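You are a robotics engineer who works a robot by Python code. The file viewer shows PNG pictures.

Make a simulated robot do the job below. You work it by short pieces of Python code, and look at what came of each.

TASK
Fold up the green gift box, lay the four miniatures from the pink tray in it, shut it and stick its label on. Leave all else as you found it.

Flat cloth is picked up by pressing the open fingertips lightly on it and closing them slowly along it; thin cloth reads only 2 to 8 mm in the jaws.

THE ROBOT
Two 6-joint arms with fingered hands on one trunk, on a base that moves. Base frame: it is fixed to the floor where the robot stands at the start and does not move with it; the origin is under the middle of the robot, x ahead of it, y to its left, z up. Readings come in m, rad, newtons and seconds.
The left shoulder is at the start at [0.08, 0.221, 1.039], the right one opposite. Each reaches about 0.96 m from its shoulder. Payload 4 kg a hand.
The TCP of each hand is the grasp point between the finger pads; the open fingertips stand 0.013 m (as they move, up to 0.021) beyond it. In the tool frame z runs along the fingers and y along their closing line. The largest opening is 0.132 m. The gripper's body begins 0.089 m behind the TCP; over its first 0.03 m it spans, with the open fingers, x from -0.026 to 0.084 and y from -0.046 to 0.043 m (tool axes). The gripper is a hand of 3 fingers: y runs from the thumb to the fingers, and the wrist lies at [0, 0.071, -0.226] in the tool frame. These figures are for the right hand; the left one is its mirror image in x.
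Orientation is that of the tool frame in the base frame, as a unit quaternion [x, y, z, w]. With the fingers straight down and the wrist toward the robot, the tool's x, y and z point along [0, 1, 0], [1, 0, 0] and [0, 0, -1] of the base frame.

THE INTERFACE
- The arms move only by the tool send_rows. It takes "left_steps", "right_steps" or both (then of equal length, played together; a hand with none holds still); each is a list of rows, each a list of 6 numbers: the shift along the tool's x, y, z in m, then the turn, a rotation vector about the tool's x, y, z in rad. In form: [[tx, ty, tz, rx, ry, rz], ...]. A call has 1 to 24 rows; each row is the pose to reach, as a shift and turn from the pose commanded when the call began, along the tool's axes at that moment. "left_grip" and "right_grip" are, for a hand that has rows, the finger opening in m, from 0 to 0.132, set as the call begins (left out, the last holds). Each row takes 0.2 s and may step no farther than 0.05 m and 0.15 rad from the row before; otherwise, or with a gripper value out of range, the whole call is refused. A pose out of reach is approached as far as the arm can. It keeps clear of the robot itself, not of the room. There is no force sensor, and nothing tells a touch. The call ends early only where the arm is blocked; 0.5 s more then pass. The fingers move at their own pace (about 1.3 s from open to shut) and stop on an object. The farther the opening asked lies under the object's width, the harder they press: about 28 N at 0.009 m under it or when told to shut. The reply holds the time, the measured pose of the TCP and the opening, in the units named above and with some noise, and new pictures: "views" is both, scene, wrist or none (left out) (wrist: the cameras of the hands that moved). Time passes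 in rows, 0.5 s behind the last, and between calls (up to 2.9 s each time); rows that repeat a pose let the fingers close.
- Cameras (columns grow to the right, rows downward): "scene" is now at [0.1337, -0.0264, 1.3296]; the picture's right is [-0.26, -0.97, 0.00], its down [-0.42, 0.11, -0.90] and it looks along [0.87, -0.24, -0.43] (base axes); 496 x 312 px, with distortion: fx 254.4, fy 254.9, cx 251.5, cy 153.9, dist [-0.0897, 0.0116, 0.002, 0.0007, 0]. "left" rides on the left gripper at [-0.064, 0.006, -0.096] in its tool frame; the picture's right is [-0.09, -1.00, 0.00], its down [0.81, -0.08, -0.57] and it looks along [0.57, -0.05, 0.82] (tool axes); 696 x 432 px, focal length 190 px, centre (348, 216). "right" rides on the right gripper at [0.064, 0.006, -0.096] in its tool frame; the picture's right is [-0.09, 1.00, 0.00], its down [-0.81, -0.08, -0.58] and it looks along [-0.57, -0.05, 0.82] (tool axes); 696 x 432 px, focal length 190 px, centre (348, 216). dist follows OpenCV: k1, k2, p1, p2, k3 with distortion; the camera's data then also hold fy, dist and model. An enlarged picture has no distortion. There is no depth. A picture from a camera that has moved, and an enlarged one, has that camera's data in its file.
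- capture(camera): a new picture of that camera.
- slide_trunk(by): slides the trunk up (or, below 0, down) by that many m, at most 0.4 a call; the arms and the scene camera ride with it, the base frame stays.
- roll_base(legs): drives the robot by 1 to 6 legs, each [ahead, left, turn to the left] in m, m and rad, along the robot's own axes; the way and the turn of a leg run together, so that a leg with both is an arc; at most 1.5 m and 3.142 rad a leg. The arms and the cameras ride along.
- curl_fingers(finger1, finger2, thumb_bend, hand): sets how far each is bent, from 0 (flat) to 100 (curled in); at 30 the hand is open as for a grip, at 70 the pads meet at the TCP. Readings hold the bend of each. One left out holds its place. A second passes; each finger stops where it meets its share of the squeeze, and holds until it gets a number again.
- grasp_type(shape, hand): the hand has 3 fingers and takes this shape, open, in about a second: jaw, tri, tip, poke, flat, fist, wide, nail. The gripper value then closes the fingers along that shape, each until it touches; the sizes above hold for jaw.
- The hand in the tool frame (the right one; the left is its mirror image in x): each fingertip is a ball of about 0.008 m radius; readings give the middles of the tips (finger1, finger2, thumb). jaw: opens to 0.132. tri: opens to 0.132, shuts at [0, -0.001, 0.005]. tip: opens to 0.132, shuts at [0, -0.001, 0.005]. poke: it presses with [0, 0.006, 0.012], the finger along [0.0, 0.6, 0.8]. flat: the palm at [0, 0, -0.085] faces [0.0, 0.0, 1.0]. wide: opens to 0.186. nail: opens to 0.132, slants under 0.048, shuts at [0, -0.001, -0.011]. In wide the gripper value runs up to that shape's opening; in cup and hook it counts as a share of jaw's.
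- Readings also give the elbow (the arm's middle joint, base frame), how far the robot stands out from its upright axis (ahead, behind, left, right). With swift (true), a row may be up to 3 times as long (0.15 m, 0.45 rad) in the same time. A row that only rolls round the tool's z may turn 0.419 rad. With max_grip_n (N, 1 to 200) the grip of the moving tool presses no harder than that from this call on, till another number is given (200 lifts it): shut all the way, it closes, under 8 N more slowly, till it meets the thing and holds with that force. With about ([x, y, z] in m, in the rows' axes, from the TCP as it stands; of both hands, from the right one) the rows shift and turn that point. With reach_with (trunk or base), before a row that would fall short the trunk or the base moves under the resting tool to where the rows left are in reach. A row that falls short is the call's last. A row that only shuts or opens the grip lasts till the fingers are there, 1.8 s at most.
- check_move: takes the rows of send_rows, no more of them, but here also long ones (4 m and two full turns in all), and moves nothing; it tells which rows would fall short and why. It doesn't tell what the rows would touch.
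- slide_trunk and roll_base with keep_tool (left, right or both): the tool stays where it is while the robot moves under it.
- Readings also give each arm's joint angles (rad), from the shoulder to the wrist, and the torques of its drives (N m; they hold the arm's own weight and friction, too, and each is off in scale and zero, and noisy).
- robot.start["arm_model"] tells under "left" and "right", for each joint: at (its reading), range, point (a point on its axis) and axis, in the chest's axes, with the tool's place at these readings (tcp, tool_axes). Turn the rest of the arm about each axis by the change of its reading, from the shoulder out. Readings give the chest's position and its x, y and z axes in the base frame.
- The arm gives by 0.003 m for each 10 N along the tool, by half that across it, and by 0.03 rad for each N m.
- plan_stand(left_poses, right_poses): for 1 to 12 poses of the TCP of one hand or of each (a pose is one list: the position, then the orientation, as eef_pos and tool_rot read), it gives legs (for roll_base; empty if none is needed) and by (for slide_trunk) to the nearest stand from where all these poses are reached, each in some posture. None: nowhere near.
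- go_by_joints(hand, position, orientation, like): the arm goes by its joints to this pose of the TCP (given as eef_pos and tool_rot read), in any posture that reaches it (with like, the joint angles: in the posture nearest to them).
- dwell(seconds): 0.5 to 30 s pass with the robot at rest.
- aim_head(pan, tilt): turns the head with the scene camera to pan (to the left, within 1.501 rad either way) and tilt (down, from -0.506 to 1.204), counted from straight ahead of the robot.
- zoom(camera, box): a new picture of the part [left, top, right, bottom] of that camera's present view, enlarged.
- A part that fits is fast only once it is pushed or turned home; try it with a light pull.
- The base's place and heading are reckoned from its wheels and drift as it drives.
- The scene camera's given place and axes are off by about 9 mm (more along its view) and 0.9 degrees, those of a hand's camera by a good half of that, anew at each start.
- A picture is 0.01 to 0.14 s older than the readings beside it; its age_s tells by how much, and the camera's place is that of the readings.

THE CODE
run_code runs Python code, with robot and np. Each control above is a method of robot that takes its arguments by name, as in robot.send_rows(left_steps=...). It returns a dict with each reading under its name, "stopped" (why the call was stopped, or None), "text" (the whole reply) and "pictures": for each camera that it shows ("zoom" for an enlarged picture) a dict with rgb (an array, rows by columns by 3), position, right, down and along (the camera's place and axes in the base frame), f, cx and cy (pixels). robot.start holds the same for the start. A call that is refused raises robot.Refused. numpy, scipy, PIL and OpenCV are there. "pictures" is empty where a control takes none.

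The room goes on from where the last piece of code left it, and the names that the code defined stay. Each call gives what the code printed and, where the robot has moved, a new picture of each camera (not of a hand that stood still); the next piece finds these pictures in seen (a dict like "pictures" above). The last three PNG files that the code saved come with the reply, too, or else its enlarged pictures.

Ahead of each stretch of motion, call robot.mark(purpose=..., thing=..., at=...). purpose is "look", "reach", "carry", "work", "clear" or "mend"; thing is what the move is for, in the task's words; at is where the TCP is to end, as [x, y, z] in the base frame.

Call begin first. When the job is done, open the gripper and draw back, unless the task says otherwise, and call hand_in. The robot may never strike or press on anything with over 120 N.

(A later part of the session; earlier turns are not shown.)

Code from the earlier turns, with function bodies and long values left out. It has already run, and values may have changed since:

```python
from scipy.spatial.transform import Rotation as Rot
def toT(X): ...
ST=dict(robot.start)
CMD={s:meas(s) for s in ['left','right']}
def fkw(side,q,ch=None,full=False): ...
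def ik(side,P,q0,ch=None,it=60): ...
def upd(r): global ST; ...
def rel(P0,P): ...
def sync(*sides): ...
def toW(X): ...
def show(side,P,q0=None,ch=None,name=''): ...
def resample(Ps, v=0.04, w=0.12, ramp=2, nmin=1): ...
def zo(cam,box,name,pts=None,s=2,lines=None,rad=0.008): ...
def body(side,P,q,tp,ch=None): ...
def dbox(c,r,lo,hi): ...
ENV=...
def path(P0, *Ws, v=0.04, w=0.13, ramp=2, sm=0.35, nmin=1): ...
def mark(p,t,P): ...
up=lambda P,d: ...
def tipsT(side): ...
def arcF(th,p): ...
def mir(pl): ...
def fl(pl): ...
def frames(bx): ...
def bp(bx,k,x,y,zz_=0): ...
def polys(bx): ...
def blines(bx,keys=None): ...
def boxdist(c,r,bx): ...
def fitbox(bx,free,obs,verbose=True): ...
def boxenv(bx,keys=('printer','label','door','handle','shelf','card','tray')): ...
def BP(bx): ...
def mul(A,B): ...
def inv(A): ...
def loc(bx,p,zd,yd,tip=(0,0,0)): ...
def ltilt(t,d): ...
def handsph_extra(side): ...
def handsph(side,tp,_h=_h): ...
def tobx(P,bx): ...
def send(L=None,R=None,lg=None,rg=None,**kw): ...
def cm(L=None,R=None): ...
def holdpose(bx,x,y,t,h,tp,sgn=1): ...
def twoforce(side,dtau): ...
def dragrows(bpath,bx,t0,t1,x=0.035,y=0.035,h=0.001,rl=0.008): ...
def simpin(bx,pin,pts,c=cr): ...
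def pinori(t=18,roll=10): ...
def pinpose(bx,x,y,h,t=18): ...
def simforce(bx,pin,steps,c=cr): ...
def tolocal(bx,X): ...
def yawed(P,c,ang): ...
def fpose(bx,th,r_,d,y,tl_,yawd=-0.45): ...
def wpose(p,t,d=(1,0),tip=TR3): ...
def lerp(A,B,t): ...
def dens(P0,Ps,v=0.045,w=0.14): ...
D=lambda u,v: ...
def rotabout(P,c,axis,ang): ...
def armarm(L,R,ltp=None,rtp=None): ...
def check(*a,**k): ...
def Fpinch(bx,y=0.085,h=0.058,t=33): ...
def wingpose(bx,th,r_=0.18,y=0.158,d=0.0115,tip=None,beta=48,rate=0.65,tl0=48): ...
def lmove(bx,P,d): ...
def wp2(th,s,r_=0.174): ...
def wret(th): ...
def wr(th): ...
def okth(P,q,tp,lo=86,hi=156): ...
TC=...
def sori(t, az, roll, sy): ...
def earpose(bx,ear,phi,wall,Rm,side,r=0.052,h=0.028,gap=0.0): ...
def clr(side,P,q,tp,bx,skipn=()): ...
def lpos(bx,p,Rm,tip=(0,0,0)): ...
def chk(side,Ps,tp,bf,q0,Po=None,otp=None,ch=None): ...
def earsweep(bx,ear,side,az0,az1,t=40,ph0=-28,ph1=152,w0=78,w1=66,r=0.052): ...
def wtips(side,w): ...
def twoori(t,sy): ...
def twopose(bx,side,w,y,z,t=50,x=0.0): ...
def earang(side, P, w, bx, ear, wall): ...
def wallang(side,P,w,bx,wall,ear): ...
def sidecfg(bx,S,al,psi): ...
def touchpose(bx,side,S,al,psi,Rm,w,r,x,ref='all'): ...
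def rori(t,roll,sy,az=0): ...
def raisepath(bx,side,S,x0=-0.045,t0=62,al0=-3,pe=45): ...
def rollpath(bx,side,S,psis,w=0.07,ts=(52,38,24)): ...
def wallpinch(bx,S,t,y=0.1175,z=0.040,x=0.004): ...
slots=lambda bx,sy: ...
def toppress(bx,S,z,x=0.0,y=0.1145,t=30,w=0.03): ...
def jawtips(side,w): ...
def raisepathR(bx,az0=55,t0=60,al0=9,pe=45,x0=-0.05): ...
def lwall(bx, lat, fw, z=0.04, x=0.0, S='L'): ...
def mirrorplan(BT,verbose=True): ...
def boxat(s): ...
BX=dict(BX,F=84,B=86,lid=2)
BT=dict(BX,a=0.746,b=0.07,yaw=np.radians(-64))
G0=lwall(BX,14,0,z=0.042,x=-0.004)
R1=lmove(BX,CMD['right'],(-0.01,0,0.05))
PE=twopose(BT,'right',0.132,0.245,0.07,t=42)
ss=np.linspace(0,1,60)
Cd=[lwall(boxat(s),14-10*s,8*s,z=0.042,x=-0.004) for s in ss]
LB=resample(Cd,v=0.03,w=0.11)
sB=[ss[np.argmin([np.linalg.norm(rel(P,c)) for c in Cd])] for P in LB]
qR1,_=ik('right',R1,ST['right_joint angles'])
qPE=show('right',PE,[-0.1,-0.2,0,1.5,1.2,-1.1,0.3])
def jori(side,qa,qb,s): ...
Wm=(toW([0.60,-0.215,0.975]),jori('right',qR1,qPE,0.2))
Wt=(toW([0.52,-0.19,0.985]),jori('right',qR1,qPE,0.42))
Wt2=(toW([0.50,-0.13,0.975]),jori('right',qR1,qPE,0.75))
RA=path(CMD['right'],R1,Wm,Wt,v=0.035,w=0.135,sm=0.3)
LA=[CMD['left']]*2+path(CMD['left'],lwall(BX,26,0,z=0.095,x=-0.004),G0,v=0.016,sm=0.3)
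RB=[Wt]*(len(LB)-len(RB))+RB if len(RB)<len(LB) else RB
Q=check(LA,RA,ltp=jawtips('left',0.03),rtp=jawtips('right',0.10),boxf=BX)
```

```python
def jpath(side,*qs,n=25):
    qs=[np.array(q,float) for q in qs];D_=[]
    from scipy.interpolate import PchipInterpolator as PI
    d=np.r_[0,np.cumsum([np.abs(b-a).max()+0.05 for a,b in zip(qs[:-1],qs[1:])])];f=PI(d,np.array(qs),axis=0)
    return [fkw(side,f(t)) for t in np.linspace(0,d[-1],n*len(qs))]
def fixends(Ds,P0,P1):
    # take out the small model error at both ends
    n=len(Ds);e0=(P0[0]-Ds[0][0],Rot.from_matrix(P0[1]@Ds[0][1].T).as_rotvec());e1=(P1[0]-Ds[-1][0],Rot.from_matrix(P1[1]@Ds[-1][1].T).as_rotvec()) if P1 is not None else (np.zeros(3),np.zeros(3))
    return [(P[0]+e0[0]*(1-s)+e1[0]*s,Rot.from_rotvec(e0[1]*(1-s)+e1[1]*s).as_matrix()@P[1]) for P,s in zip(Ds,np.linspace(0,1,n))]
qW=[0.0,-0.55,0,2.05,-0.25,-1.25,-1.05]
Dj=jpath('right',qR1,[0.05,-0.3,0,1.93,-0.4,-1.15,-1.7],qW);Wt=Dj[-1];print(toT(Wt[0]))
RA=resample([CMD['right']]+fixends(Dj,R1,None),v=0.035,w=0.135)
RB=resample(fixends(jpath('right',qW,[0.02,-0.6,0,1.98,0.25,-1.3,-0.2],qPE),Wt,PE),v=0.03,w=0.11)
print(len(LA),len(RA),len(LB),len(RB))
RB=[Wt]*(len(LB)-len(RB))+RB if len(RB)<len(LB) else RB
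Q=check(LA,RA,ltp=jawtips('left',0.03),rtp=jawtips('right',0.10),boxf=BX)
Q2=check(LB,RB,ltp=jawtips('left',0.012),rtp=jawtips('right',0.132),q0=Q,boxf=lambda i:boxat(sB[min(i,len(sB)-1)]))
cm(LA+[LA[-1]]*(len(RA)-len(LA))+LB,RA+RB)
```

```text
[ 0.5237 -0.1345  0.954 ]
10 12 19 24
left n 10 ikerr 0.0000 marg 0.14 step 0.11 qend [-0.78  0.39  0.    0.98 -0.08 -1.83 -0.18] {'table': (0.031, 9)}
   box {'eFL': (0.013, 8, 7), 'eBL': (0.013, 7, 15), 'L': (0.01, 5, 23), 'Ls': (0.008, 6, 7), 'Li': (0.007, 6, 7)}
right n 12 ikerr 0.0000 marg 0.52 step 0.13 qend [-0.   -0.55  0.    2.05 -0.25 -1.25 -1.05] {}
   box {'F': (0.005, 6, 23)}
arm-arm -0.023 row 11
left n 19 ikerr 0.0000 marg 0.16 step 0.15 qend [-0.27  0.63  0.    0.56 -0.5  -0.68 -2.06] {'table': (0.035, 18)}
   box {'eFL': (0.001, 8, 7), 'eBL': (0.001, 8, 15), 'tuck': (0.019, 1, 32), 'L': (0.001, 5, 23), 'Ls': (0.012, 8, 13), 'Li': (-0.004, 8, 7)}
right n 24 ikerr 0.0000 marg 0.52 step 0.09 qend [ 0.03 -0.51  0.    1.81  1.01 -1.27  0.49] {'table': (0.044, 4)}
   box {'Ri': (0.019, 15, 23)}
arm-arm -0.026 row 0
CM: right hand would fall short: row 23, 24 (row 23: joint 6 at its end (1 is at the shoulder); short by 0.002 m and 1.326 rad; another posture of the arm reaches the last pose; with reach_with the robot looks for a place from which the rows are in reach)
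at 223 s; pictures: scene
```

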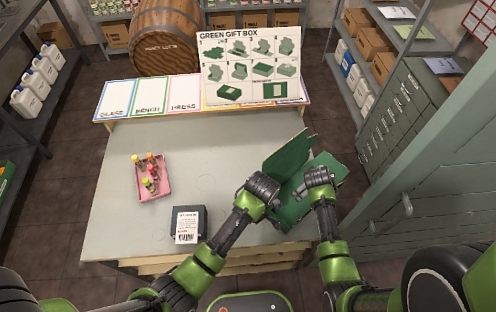

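```python
ql=Q['left'];Lbod=[]
for P in LB[:8]:
    ql,_=ik('left',P,ql);Lbod.append(body('left',P,ql,jawtips('left',0.012)))
res=[]
for q2 in (-0.55,-0.7):
  for q4 in (2.1,2.25):
    for q5 in (-0.6,-0.4,-0.2):
      for q6 in (-1.3,-1.55):
        for q7 in (-1.8,-1.3,-0.8):
            q=[0.03,q2,0,q4,q5,q6,q7];P=fkw('right',q);c,r_=body('right',P,q,jawtips('right',0.132))
            da=min(float((np.linalg.norm(c[:,None]-b[0][None],axis=2)-r_[:,None]-b[1][None]).min()) for b in Lbod)
            de=min(float(dbox(c,r_,*ENV[k]).min()) for k in ('door','handle','table'))
            res.append((round(min(da,de),3),round(da,3),round(de,3),q,toT(P[0]).round(3).tolist()))
for x in sorted(res,reverse=True)[:10]: print(x)
```

```text
(0.142, 0.142, 0.168, [0.03, -0.7, 0, 2.1, -0.6, -1.55, -1.8], [0.313, -0.215, 0.938])
(0.142, 0.142, 0.142, [0.03, -0.7, 0, 2.1, -0.6, -1.55, -1.3], [0.358, -0.216, 0.932])
(0.139, 0.139, 0.173, [0.03, -0.7, 0, 2.1, -0.4, -1.55, -1.8], [0.314, -0.168, 0.933])
(0.138, 0.138, 0.173, [0.03, -0.7, 0, 2.1, -0.2, -1.55, -1.8], [0.316, -0.121, 0.937])
(0.136, 0.136, 0.139, [0.03, -0.7, 0, 2.25, -0.6, -1.55, -1.8], [0.358, -0.216, 0.983])
(0.135, 0.135, 0.165, [0.03, -0.7, 0, 2.25, -0.4, -1.55, -1.8], [0.359, -0.17, 0.977])
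(0.134, 0.134, 0.16, [0.03, -0.7, 0, 2.25, -0.2, -1.55, -1.8], [0.361, -0.123, 0.982])
(0.131, 0.142, 0.131, [0.03, -0.7, 0, 2.1, -0.6, -1.3, -1.8], [0.367, -0.215, 0.931])
(0.131, 0.131, 0.144, [0.03, -0.7, 0, 2.1, -0.4, -1.55, -1.3], [0.358, -0.17, 0.926])
(0.126, 0.129, 0.126, [0.03, -0.7, 0, 2.1, -0.4, -1.3, -1.8], [0.368, -0.169, 0.926])
at 223 s; pictures: none, as the robot has not moved
```

```python
qW=[0.0,-0.68,0,2.1,-0.35,-1.4,-1.05]
Dj=jpath('right',qR1,[0.06,-0.33,0,1.98,-0.45,-1.17,-1.8],qW);Wt=Dj[-1];print(toT(Wt[0]))
RA=resample([CMD['right']]+fixends(Dj,R1,None),v=0.038,w=0.135)
RB=resample(fixends(jpath('right',qW,[0.0,-0.66,0,2.0,0.25,-1.3,-0.25],qPE),Wt,PE),v=0.03,w=0.13)
print(len(LA),len(RA),len(LB),len(RB))
Q=check(LA,RA,ltp=jawtips('left',0.03),rtp=jawtips('right',0.10),boxf=BX)
Q2=check(LB,RB,ltp=jawtips('left',0.012),rtp=jawtips('right',0.132),q0=Q,boxf=lambda i:boxat(sB[min(i,len(sB)-1)]))
if cm(LA,RA):
    mark('reach','green gift box (left wall)',G0)
    r=send(LA,RA)
    r=send([G0],lg=0.0)
    print(ST['left_width'],[tolocal(BX,x) for x in tipsT('left')],ST['left_joint torques'])
    ps=zo('scene',[215,105,365,255],'s.png',lines=blines(BX))
```

```text
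[ 0.4255 -0.1599  0.9333]
10 12 19 21
left n 10 ikerr 0.0000 marg 0.14 step 0.11 qend [-0.78  0.39  0.    0.98 -0.08 -1.83 -0.18] {'table': (0.031, 9)}
   box {'eFL': (0.013, 8, 7), 'eBL': (0.013, 7, 15), 'L': (0.01, 5, 23), 'Ls': (0.008, 6, 7), 'Li': (0.007, 6, 7)}
right n 12 ikerr 0.0000 marg 0.47 step 0.13 qend [-0.   -0.68  0.    2.1  -0.35 -1.4  -1.05] {'door': (0.06, 2)}
   box {}
arm-arm 0.021 row 6
left n 19 ikerr 0.0000 marg 0.16 step 0.15 qend [-0.27  0.63  0.    0.56 -0.5  -0.68 -2.06] {'table': (0.035, 18)}
   box {'eFL': (0.001, 8, 7), 'eBL': (0.001, 8, 15), 'tuck': (0.019, 1, 32), 'L': (0.001, 5, 23), 'Ls': (0.012, 8, 13), 'Li': (-0.004, 8, 7)}
right n 21 ikerr 0.0000 marg 0.47 step 0.10 qend [ 0.03 -0.51  0.    1.81  1.01 -1.27  0.49] {'table': (0.056, 20)}
   box {}
arm-arm 0.060 row 0
CM: every row is in reach
left T [ 0.6033 -0.0674  0.9002] err [-1.0422  0.673   0.922 ] rot [-0.0041  0.      0.0027] w 0.0287 q [-0.782  0.384  0.     1.005 -0.077 -1.833 -0.175]
right T [ 0.4258 -0.1591  0.9342] err [0.3184 0.8087 0.8711] rot [ 0.004   0.001  -0.0029] w 0.0997 q [ 0.007 -0.681  0.     2.101 -0.344 -1.4   -1.056]
left T [ 0.6031 -0.067   0.8997] err [-1.2416  1.0338  0.422 ] rot [-0.0019 -0.0011  0.0069] w 0.0065 q [-0.782  0.384  0.     1.004 -0.077 -1.833 -0.175]
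0.0065 [array([-0.0162,  0.1096,  0.0435]), array([0.0074, 0.1097, 0.044 ]), array([-0.0048,  0.131 ,  0.0416])] [0.17, 15.42, 0.14, 6.78, 0.12, -0.24, -0.1]
at 228 s; pictures: scene, right, left, s.png
```

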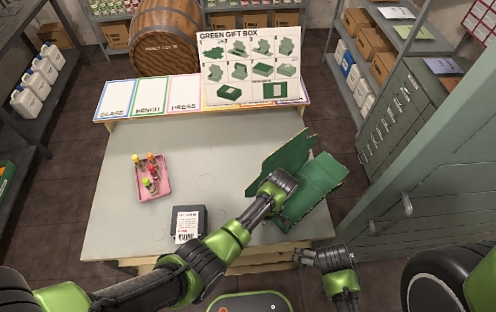

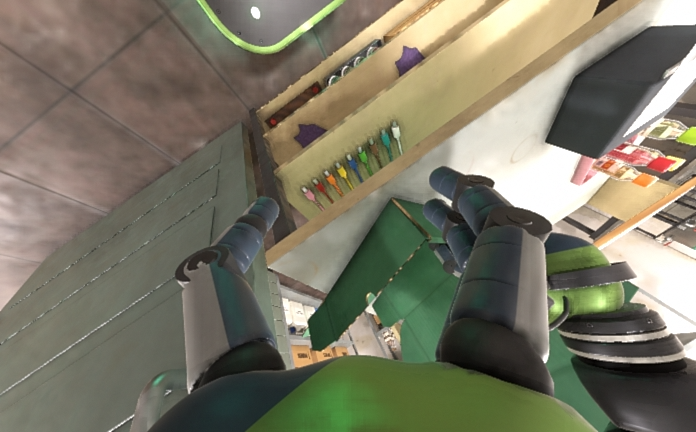

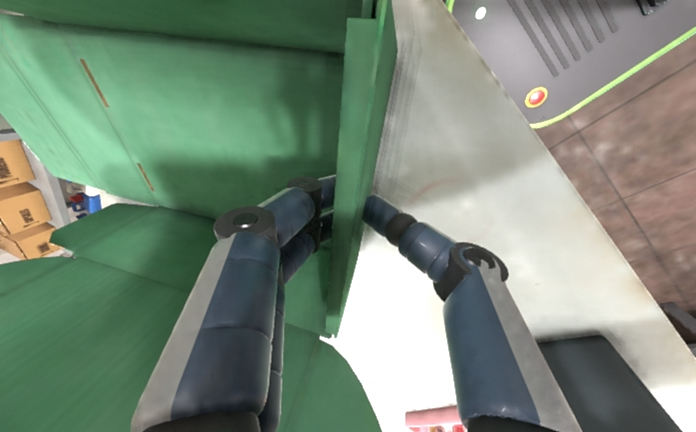

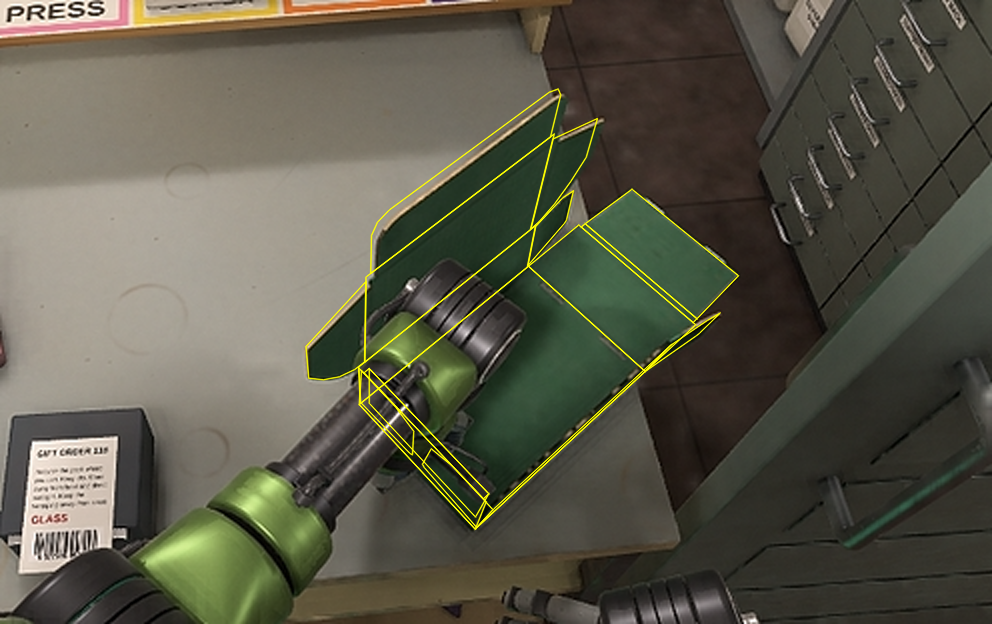

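```python
Cd=[lwall(boxat(s),14-2*s,0,z=0.042,x=-0.004) for s in ss]
LB=resample(Cd,v=0.028,w=0.10)
sB=[ss[np.argmin([np.linalg.norm(rel(P,c)) for c in Cd])] for P in LB]
RB2=[Wt]*2+RB
Q2=check(LB,RB2,ltp=jawtips('left',0.012),rtp=jawtips('right',0.132),boxf=lambda i:boxat(sB[min(i,len(sB)-1)]))
if cm(LB,RB2):
    mark('carry','green gift box',LB[-1])
    r=send(LB,RB2,rg=0.132)
    print(ST['left_width'],[tolocal(BT,x) for x in tipsT('left')],ST['left_joint torques'])
    ps=zo('scene',[170,110,330,270],'s.png',lines=blines(BT))
    pr=zo('right',[0,0,696,432],'r.png',lines=blines(BT))
```

```text
left n 21 ikerr 0.0281 marg 0.16 step 0.23 qend [-0.27  0.78  0.    0.33 -0.41 -0.79 -2.19] {'table': (0.033, 20)}
   box {'eFL': (0.002, 4, 23), 'eBL': (0.003, 5, 15), 'tuck': (0.015, 0, 32), 'L': (0.0, 4, 23), 'Ls': (0.011, 5, 5), 'Li': (-0.002, 13, 7)}
right n 23 ikerr 0.0000 marg 0.46 step 0.10 qend [ 0.03 -0.51  0.    1.81  1.01 -1.26  0.49] {'table': (0.056, 22)}
   box {}
arm-arm 0.065 row 0
CM: left hand would fall short: row 19, 20, 21, 22, 23 (row 19: the arm is stretched; short by 0.012 m and 0.087 rad; the last pose is in reach with the trunk moved by -0.15 m; with reach_with the robot looks for a place from which the rows are in reach)
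at 228 s; pictures: scene
```

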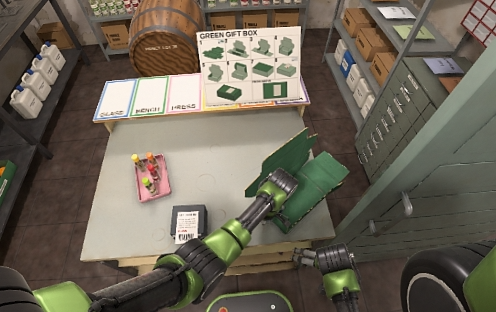

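```python
def boxat(s):
    sp=np.clip(s/0.8,0,1);sp=sp*sp*(3-2*sp)*0.6+sp*0.4;sy_=np.clip((s-0.05)/0.95,0,1)
    return dict(BX,a=BX['a']+(BT['a']-BX['a'])*np.sin(sp*np.pi/2)+0.008*np.sin(np.pi*sp),b=BX['b']+(BT['b']-BX['b'])*sp,yaw=BX['yaw']+(BT['yaw']-BX['yaw'])*sy_,z=BX['z']+0.008*abs(np.sin(np.pi*s))**0.5)
print({k:min(boxenv(boxat(s))[k] for s in ss) for k in ('printer','door','handle','shelf','tray')})
Cd=[lwall(boxat(s),14-11*s,4*s,z=0.042,x=-0.004) for s in ss]
LB=resample(Cd,v=0.028,w=0.10)
sB=[ss[np.argmin([np.linalg.norm(rel(P,c)) for c in Cd])] for P in LB]
Q2=check(LB,RB2,ltp=jawtips('left',0.012),rtp=jawtips('right',0.132),boxf=lambda i:boxat(sB[min(i,len(sB)-1)]))
if cm(LB,RB2):
    mark('carry','green gift box',LB[-1])
    r=send(LB,RB2,rg=0.132)
    print(ST['left_width'],[tolocal(BT,x) for x in tipsT('left')],ST['left_joint torques'])
    ps=zo('scene',[170,110,330,270],'s.png',lines=blines(BT))
    pr=zo('right',[0,0,696,432],'r.png',lines=blines(BT))
```

```text
{'printer': 0.046, 'door': 0.071, 'handle': 0.058, 'shelf': 0.113, 'tray': 0.112}
left n 20 ikerr 0.0000 marg 0.16 step 0.14 qend [-0.29  0.69  0.    0.45 -0.61 -0.7  -1.98] {'table': (0.035, 19)}
   box {'eFL': (0.001, 7, 23), 'eBL': (0.002, 4, 15), 'L': (-0.0, 7, 23), 'Ls': (0.011, 3, 5), 'Li': (-0.003, 6, 7)}
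right n 23 ikerr 0.0000 marg 0.46 step 0.10 qend [ 0.03 -0.51  0.    1.81  1.01 -1.26  0.49] {'table': (0.056, 22)}
   box {}
arm-arm 0.065 row 0
CM: every row is in reach
left T [0.8505 0.1297 0.9017] err [-0.7301  3.6133  2.3184] rot [0.0023 0.0017 0.0036] w 0.0056 q [-0.293  0.646  0.     0.546 -0.586 -0.742 -2.018]
right T [ 0.5223 -0.0373  0.926 ] err [-1.0527  1.3043 -0.3694] rot [ 0.0052  0.0016 -0.0007] w 0.1314 q [ 0.03  -0.52   0.     1.812  1.016 -1.262  0.49 ]
0.0056 [array([-0.0193,  0.1099,  0.0436]), array([0.0042, 0.1112, 0.0458]), array([-0.008 ,  0.1303,  0.0454])] [0.14, 19.23, 0.15, 6.99, -0.23, 0.41, -0.11]
at 233 s; pictures: scene, right, left, s.png, r.png
```

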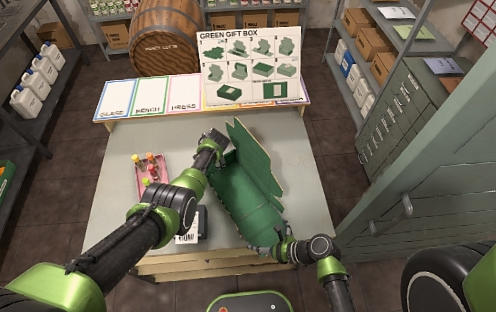

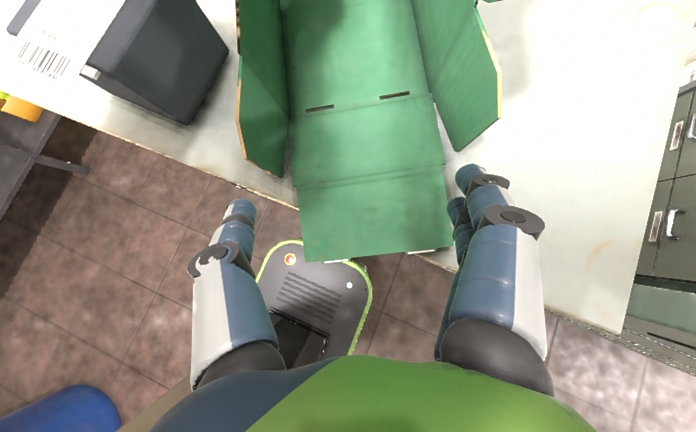

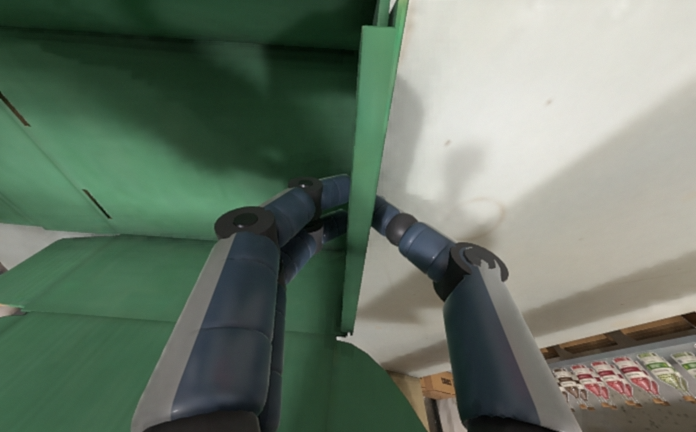

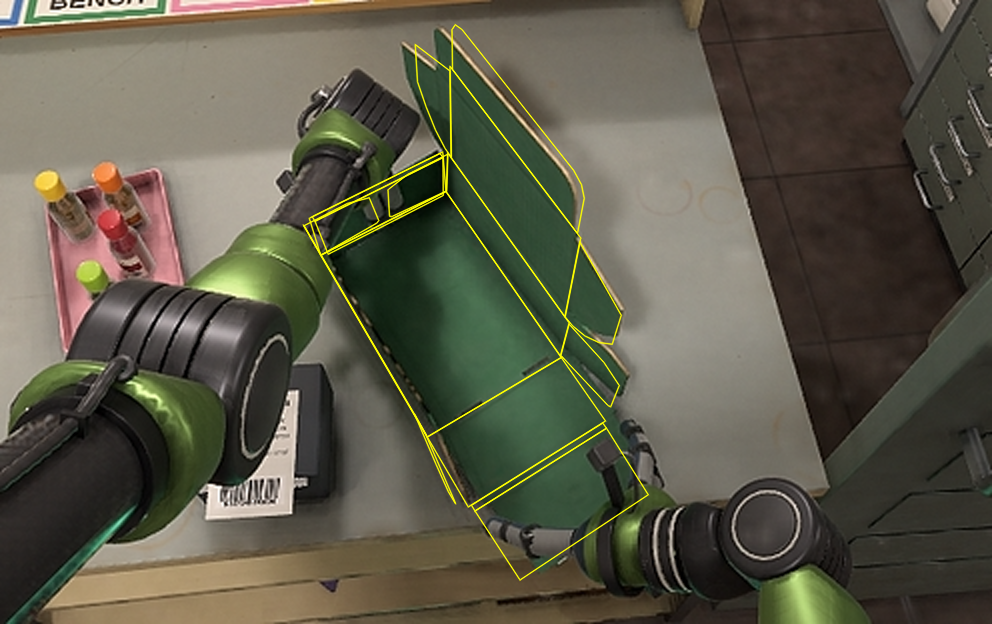

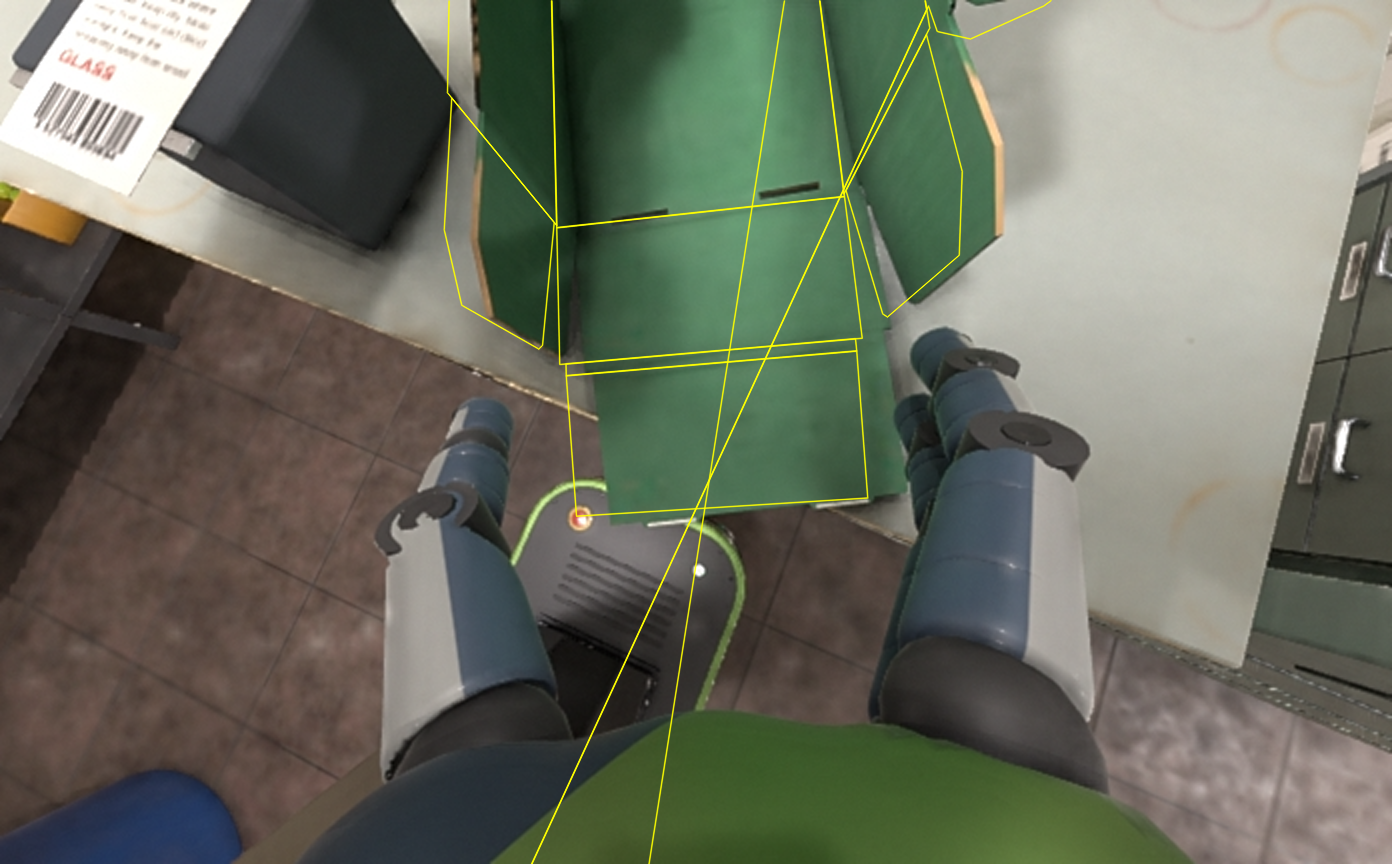

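```python
BT=fitbox(BT,['a','b','yaw'],[(pr,(610,523),'Ri',(-0.0735,-0.283)),(pr,(903,494),'Ri',(0.0735,-0.283)),(pr,(890,327),'R',(0.0805,-0.2015)),(pr,(760,194),'base',(0.026,-0.1165)),(pr,(668,211),'base',(-0.026,-0.1165)),(ps,(449,193),'base',(0.0805,0.121)),(ps,(322,258),'base',(-0.0805,0.121))])
tl7=jawtips('left',0.07)
HL=holdpose(BT,0.0,0.038,11,0.008,tl7,-1);HLp=lmove(BT,HL,(0,0,-0.016))
U=lmove(BT,CMD['left'],(0,-0.002,0.058))
L=[CMD['left']]+path(CMD['left'],U,lmove(BT,HL,(0,0.002,0.094)),lmove(BT,HL,(0,0,0.006)),v=0.03,sm=0.25)+[lmove(BT,HL,(0,0,-0.006)),HLp]
q=chk('left',L[2:-2],tl7,BT,ST['left_joint angles'])
if cm(L):
    mark('reach','green gift box (hold its floor)',HLp)
    r=send(L,lg=0.07)
    r=upd(robot.grasp_type(shape='wide',hand='right'))
    print([tolocal(BT,x) for x in tipsT('left')],ST['left_joint torques'],ST['right_width'],ST['right_fingertips'])
    ps=zo('scene',[190,110,330,270],'s.png',lines=blines(BT))
    pr=zo('right',[150,0,560,300],'r.png',lines=blines(BT,['base','F','B','eFR','eBR','R','Ri']))
```

```text
{'a': 0.7472, 'b': 0.064, 'yaw': -1.077, 'z': 0.8534, 'F': 84, 'eFL': 90, 'eFR': -6.8247, 'B': 86, 'lid': 2, 'wL': 2.143, 'eBL': 90, 'roll': 0, 'pitch': 0, 'tuck': 0, 'eBR': -8.838, 'L': 90, 'Ls': 90, 'Li': 90} res mm [-0.5 -0.4 -0.3 -1.2 -0.7  2.9  1.4  2.7  0.8  0.5 -4.1 -4.1  1.3 -0.5]
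n 9 err 0.0000 marg 0.65 q [-0.39  0.39  0.    0.88 -0.58 -0.78 -1.86] {'base': (0.004, 8, 7), 'F': (0.011, 8, 29), 'eFL': (0.008, 8, 19), 'eBL': (0.016, 8, 19), 'L': (0.009, 7, 19), 'Ls': (0.004, 6, 19), 'Li': (0.003, 7, 19), 'table': (0.008, 8, 7), 'ARM': (0.161, 8, 34)}
CM: every row is in reach
left T [0.7804 0.0834 0.8676] err [ 0.4081  0.7877 16.6261] rot [ 0.0088 -0.0174  0.008 ] w 0.0678 q [-0.396  0.403  0.     0.826 -0.628 -0.754 -1.81 ]
[array([-0.0127, -0.0042,  0.0097]), array([ 0.0106, -0.0043,  0.0137]), array([-0.0011,  0.0813,  0.0106])] [-1.7, 1.8, -0.03, -3.8, 1.02, 0.44, 0.14] 0.1834 [[0.0121, 0.102, -0.0118], [-0.0125, 0.1015, -0.0115], [0.0001, -0.1008, -0.0135]]
at 239 s; pictures: scene, right, left, s.png, r.png
```

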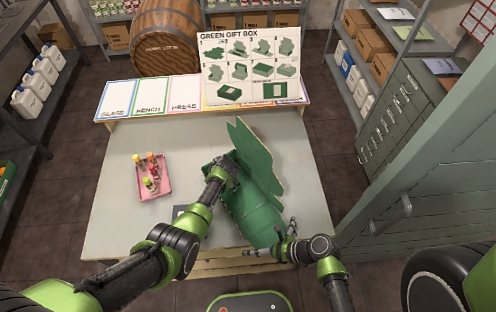

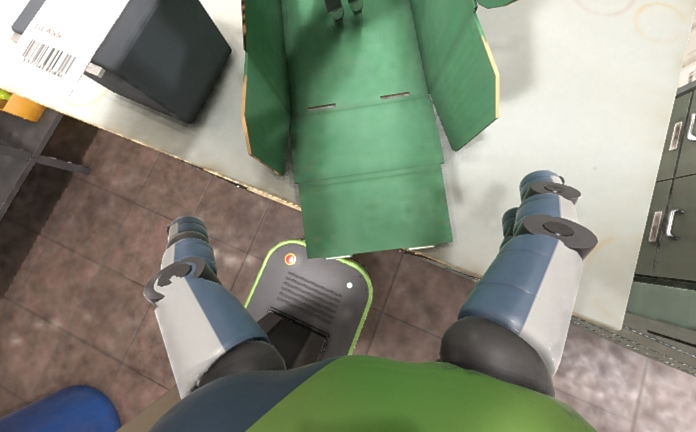

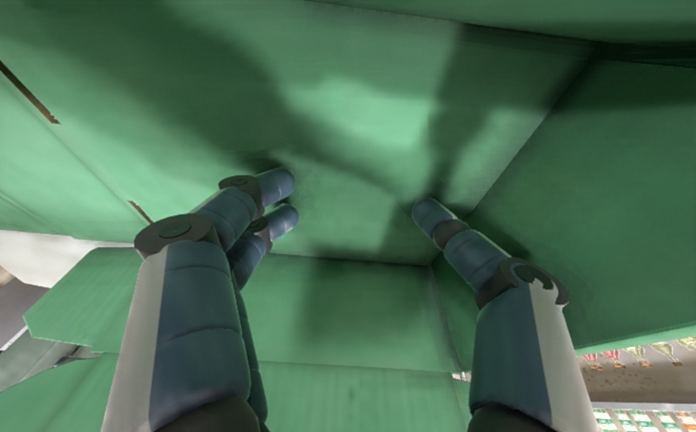

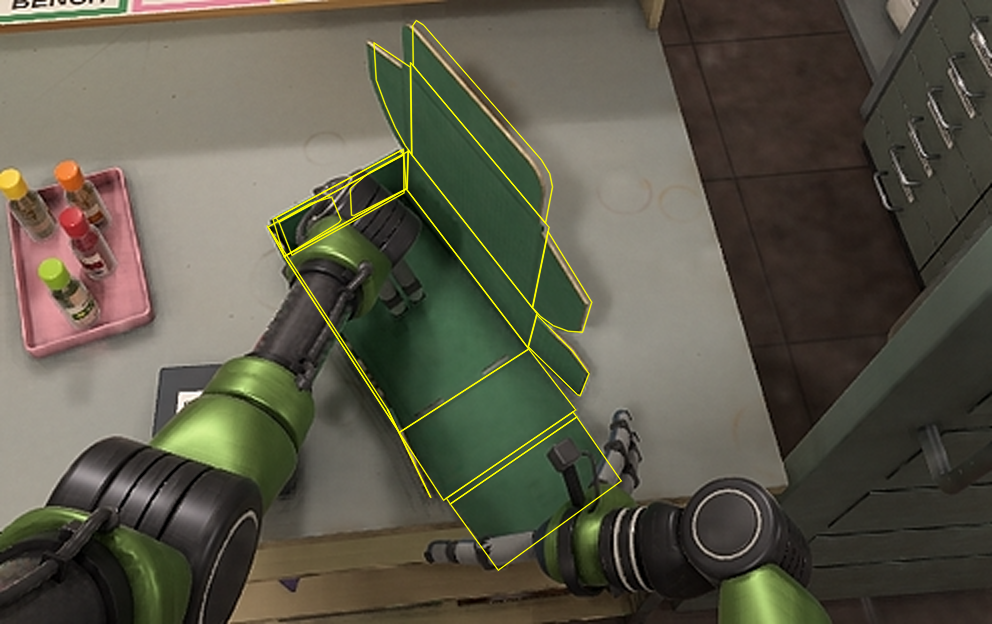

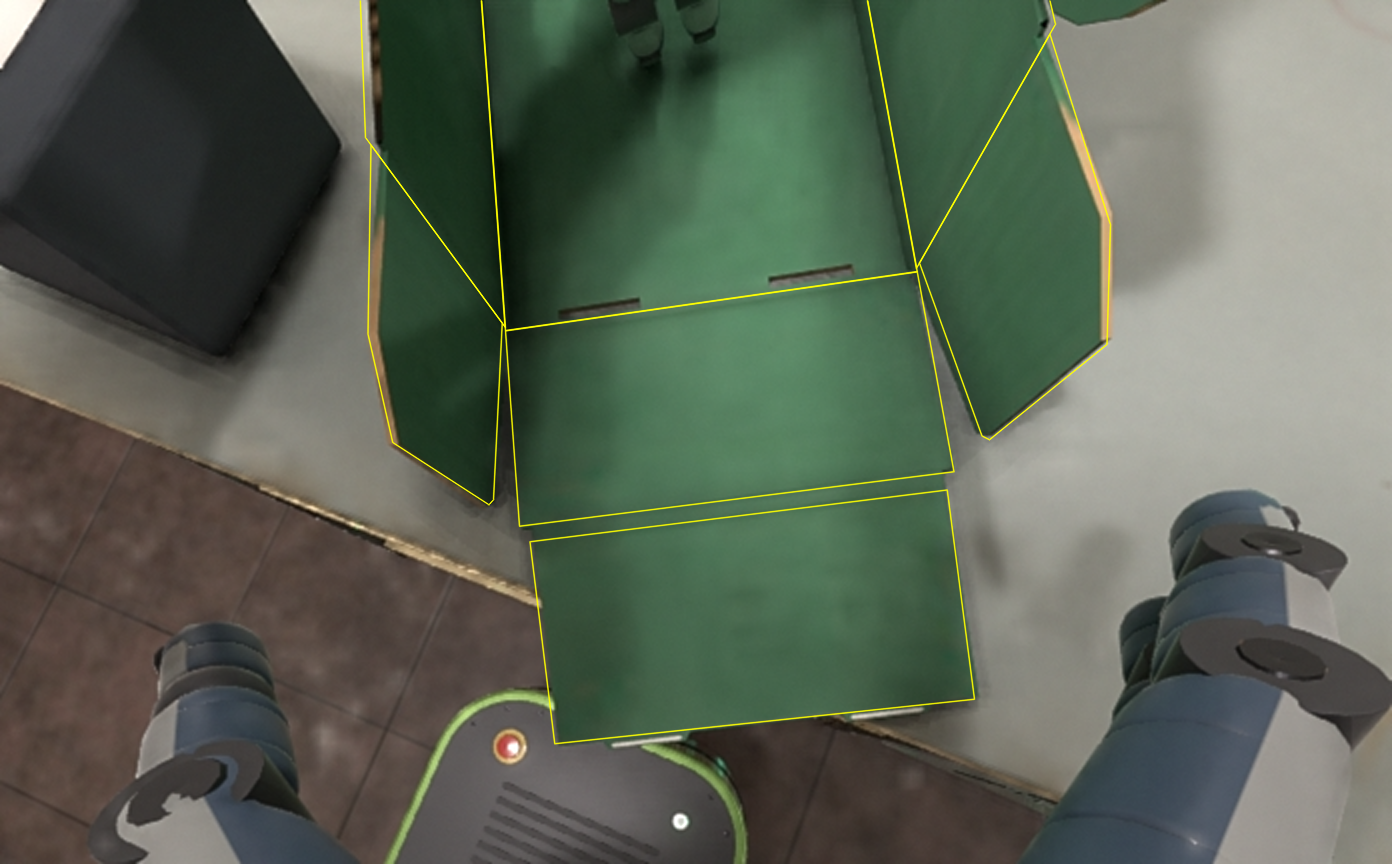

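```python
BX=dict(BT,F=85,B=87)
A0=twopose(BX,'right',0.186,0.212,0.026,t=55,x=0.001);A1=twopose(BX,'right',0.186,0.176,0.025,t=55,x=0.001)
Ra=path(CMD['right'],A0,A1,v=0.022)
q=chk('right',Ra,wtips('right',0.186),BX,ST['right_joint angles'])
C4=twopose(BX,'right',0.08,0.165,0.021,t=42,x=0.0)
Rb=[lerp(A1,C4,s) for s in np.clip(np.linspace(-0.2,1.15,15),0,1)]
q=chk('right',Rb,lambda i:wtips('right',0.186-0.008*i),BX,q)
if cm(None,Ra+Rb):
    mark('reach','green gift box (right ears)',A1)
    r=send(R=Ra,rg=0.186)
    mark('work','green gift box (fold right ears in)',C4)
    r=send(R=Rb,rg=0.06)
    print(ST['time'],ST['right_bend'],[tolocal(BX,x) for x in tipsT('right')],ST['right_joint torques'])
    pr=zo('right',[0,0,696,432],'r.png',lines=blines(BX,['base']))
```

```text
n 7 err 0.0000 marg 0.66 q [ 0.01 -0.24  0.    1.31  1.27 -1.14  0.05] {'eFR': (-0.007, 5, 22), 'eBR': (-0.008, 6, 5), 'R': (0.016, 6, 14), 'Rs': (0.019, 5, 14), 'Ri': (0.019, 4, 14), 'table': (0.008, 6, 15), 'ARM': (0.123, 6, 29)}
n 15 err 0.0000 marg 0.81 q [-0.05 -0.25  0.    1.46  1.04 -1.19  0.45] {'eFR': (-0.009, 1, 22), 'eBR': (-0.009, 3, 15), 'R': (-0.002, 7, 15), 'Rs': (0.016, 5, 14), 'Ri': (0.018, 2, 13), 'table': (0.002, 7, 15), 'ARM': (0.097, 14, 29)}
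CM: every row is in reach
right T [ 0.5992 -0.0135  0.871 ] err [-4.5337  0.8178  1.3789] rot [ 0.0031 -0.0048 -0.0042] w 0.1854 q [ 0.002 -0.262  0.     1.325  1.278 -1.129  0.044]
right T [ 0.5959 -0.0138  0.8796] err [-3.6964  1.6638  2.2306] rot [ 0.0025 -0.0064 -0.0033] w 0.0975 q [-0.056 -0.265  0.     1.485  1.047 -1.187  0.443]
244.5 [43.0, 52.0, 37.0] [array([ 0.0485, -0.1555,  0.0275]), array([ 0.0335, -0.1751,  0.014 ]), array([-0.0529, -0.1657,  0.0202])] [-0.07, 3.51, -0.11, 7.76, 0.53, 0.1, -0.41]
at 245 s; pictures: scene, right, r.png
```

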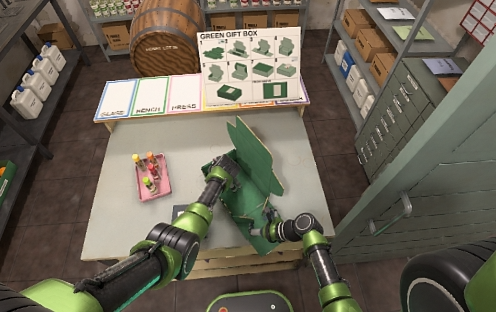

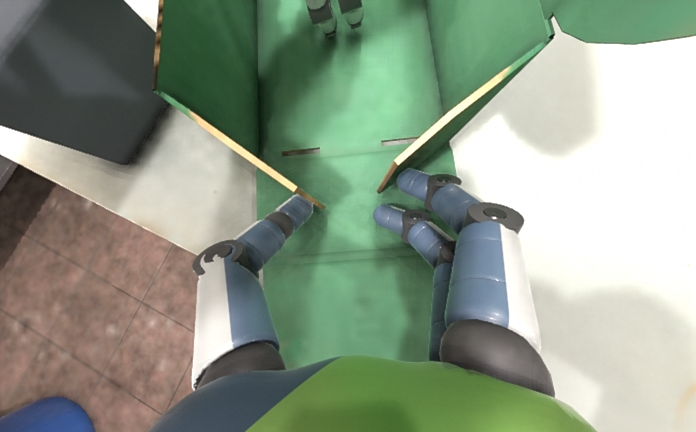

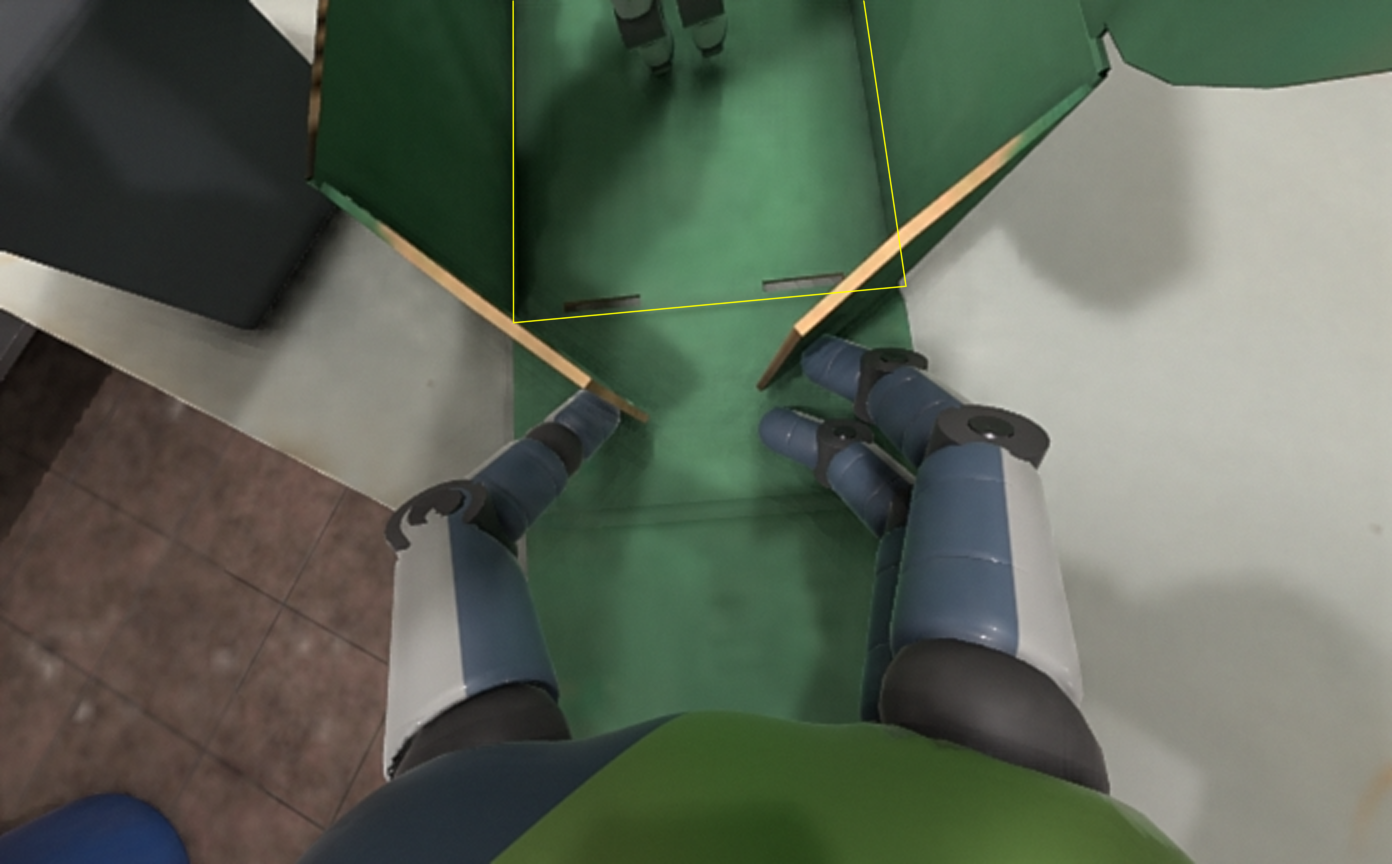

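```python
seq=[(0.162,0.021,42),(0.154,0.023,43),(0.143,0.026,45),(0.130,0.029,47),(0.117,0.032,49),(0.105,0.034,50)]
Ra=[twopose(BX,'right',0.062,y,z,t=t) for y,z,t in seq]
Rb=[twopose(BX,'right',0.10,y,z,t=50) for y,z in [(0.096,0.034),(0.089,0.034),(0.084,0.033),(0.081,0.033),(0.080,0.033),(0.080,0.033)]]
q=chk('right',Ra+Rb,wtips('right',0.08),dict(BX,eFR=160,eBR=160),ST['right_joint angles'])
if cm(None,Ra+Rb):
    r=send(R=Ra,rg=0.064)
    print(ST['time'],ST['right_bend'],[tolocal(BX,x) for x in tipsT('right')])
    r=send(R=Rb,rg=0.116)
    print(ST['time'],ST['right_bend'],[tolocal(BX,x) for x in tipsT('right')],ST['right_joint torques'])
    Bv=dict(BX,eFR=152,eBR=152,F=80,B=82)
    pr=zo('right',[0,0,696,432],'r.png',lines=blines(Bv,['base','eFR','eBR']))
```

```text
n 12 err 0.0000 marg 0.82 q [-0.14 -0.08  0.    1.28  1.17 -1.07  0.33] {'base': (0.013, 4, 15), 'F': (0.012, 8, 19), 'B': (0.01, 7, 3), 'eFR': (0.009, 11, 23), 'eBR': (0.006, 11, 3), 'lid': (0.011, 11, 3), 'wR': (0.011, 7, 3), 'R': (0.002, 0, 15), 'table': (0.007, 0, 15), 'ARM': (0.037, 11, 29)}
CM: every row is in reach
right T [0.6512 0.0135 0.8903] err [-0.8323  0.6574  0.332 ] rot [-0.0002 -0.0051  0.0003] w 0.0594 q [-0.112 -0.155  0.     1.356  1.166 -1.093  0.319]
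247.9 [52.0, 51.0, 52.0] [array([ 0.037 , -0.0974,  0.0425]), array([ 0.0388, -0.1123,  0.0253]), array([-0.0384, -0.1056,  0.0343])]
right T [0.6738 0.0261 0.8895] err [-0.2351  1.4464  0.532 ] rot [-0.0002 -0.0051  0.0003] w 0.1125 q [-0.143 -0.091  0.     1.288  1.173 -1.063  0.326]
249.8 [39.0, 38.0, 36.0] [array([ 0.0588, -0.0695,  0.0414]), array([ 0.0593, -0.0845,  0.0226]), array([-0.06  , -0.0784,  0.0323])] [0.21, 5.91, 0.4, 6.93, 0.4, -0.03, -0.17]
at 251 s; pictures: scene, right, r.png
```

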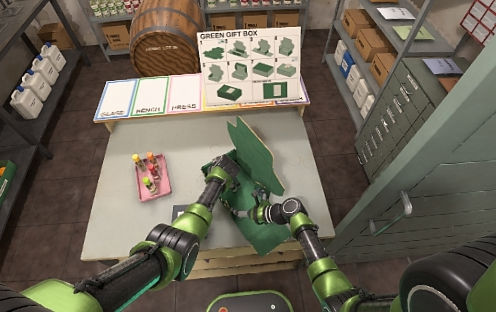

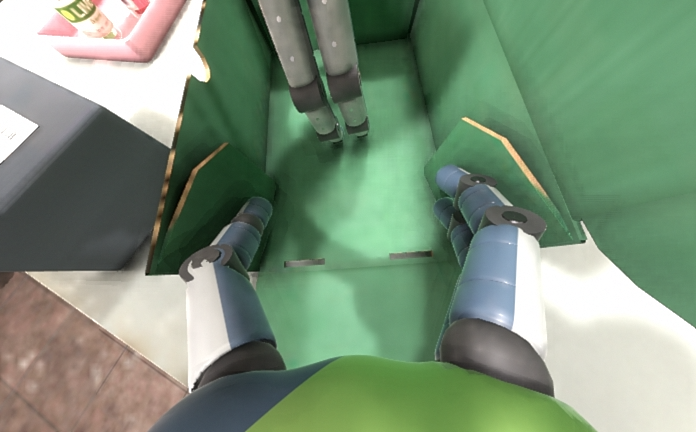

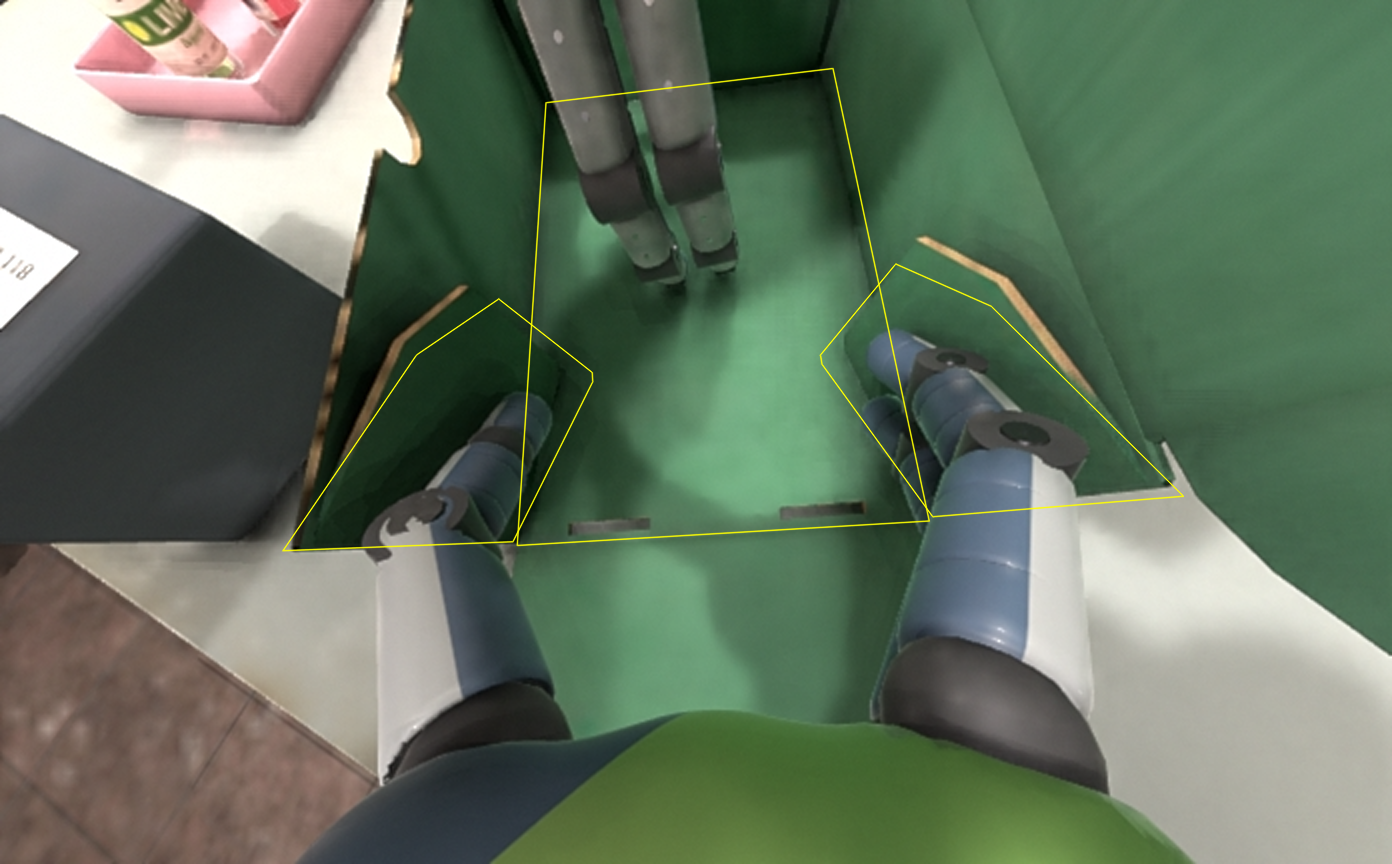

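```python
BX=dict(BX,eFR=92,eBR=92,F=84,B=85)
Pr,br=raisepath(BX,'right','R',x0=-0.038,al0=-1.5,t0=54)
Ra=[twopose(BX,'right',0.11,y,z,t=t) for y,z,t in [(0.088,0.034,50),(0.106,0.035,51),(0.132,0.036,52)]]
U0=lmove(BX,Pr[0],(-0.003,-0.034,-0.001))
Um=lpos(BX,(-0.04,-0.305,0.032),twoori(54,-1))
Rb=path(Ra[-1],Um,v=0.03,ramp=1)
Rc=path(Um,U0,Pr[0],v=0.022,sm=0.35)
q=chk('right',Rb,lambda i:wtips('right',max(0.005,0.11-0.012*i)),BX,ST['right_joint angles']);print(q)
q=chk('right',Rc,TC['right'],BX,q)
q=chk('right',Pr,TC['right'],lambda i:br[i],q)
Rd=resample(Pr,v=0.022,w=0.11)
cm(None,Ra+Rb+Rc);cm(None,[Um]+Rc+Rd[:14])
```

```text
n 7 err 0.0000 marg 0.57 q [ 0.36 -0.58  0.    1.58  1.13 -1.39 -0.12] {'eFR': (0.017, 0, 23), 'eBR': (0.009, 0, 7), 'R': (0.014, 1, 15), 'Rs': (0.013, 2, 15), 'Ri': (0.011, 4, 15), 'table': (0.015, 4, 15), 'ARM': (0.095, 0, 29)}
[ 0.359  -0.5842  0.      1.5756  1.127  -1.3901 -0.1179]
n 7 err 0.0000 marg 0.58 q [ 0.12 -0.39  0.    1.2   1.31 -1.15 -0.23] {'Ri': (0.002, 2, 7), 'table': (0.003, 6, 7), 'ARM': (0.232, 6, 7)}
n 28 err 0.0000 marg 0.58 q [-0.35 -0.15  0.    1.78  0.03 -1.43 -0.14] {'Ri': (-0.0, 2, 4), 'table': (0.003, 0, 7), 'ARM': (0.011, 27, 3)}
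CM: right hand would fall short: row 10, 11, 12, 13, 14 (row 10: the arm would meet the robot's body; short by 0.014 m and 0.0 rad; another posture of the arm reaches the last pose; with reach_with the robot looks for a place from which the rows are in reach)
CM: right hand would fall short: row 1, 2, 3, 4, 5 (row 1: the arm would meet the robot's body; short by 0.008 m and 0.0 rad; another posture of the arm reaches the last pose; with reach_with the robot looks for a place from which the rows are in reach)
at 251 s; pictures: scene
```

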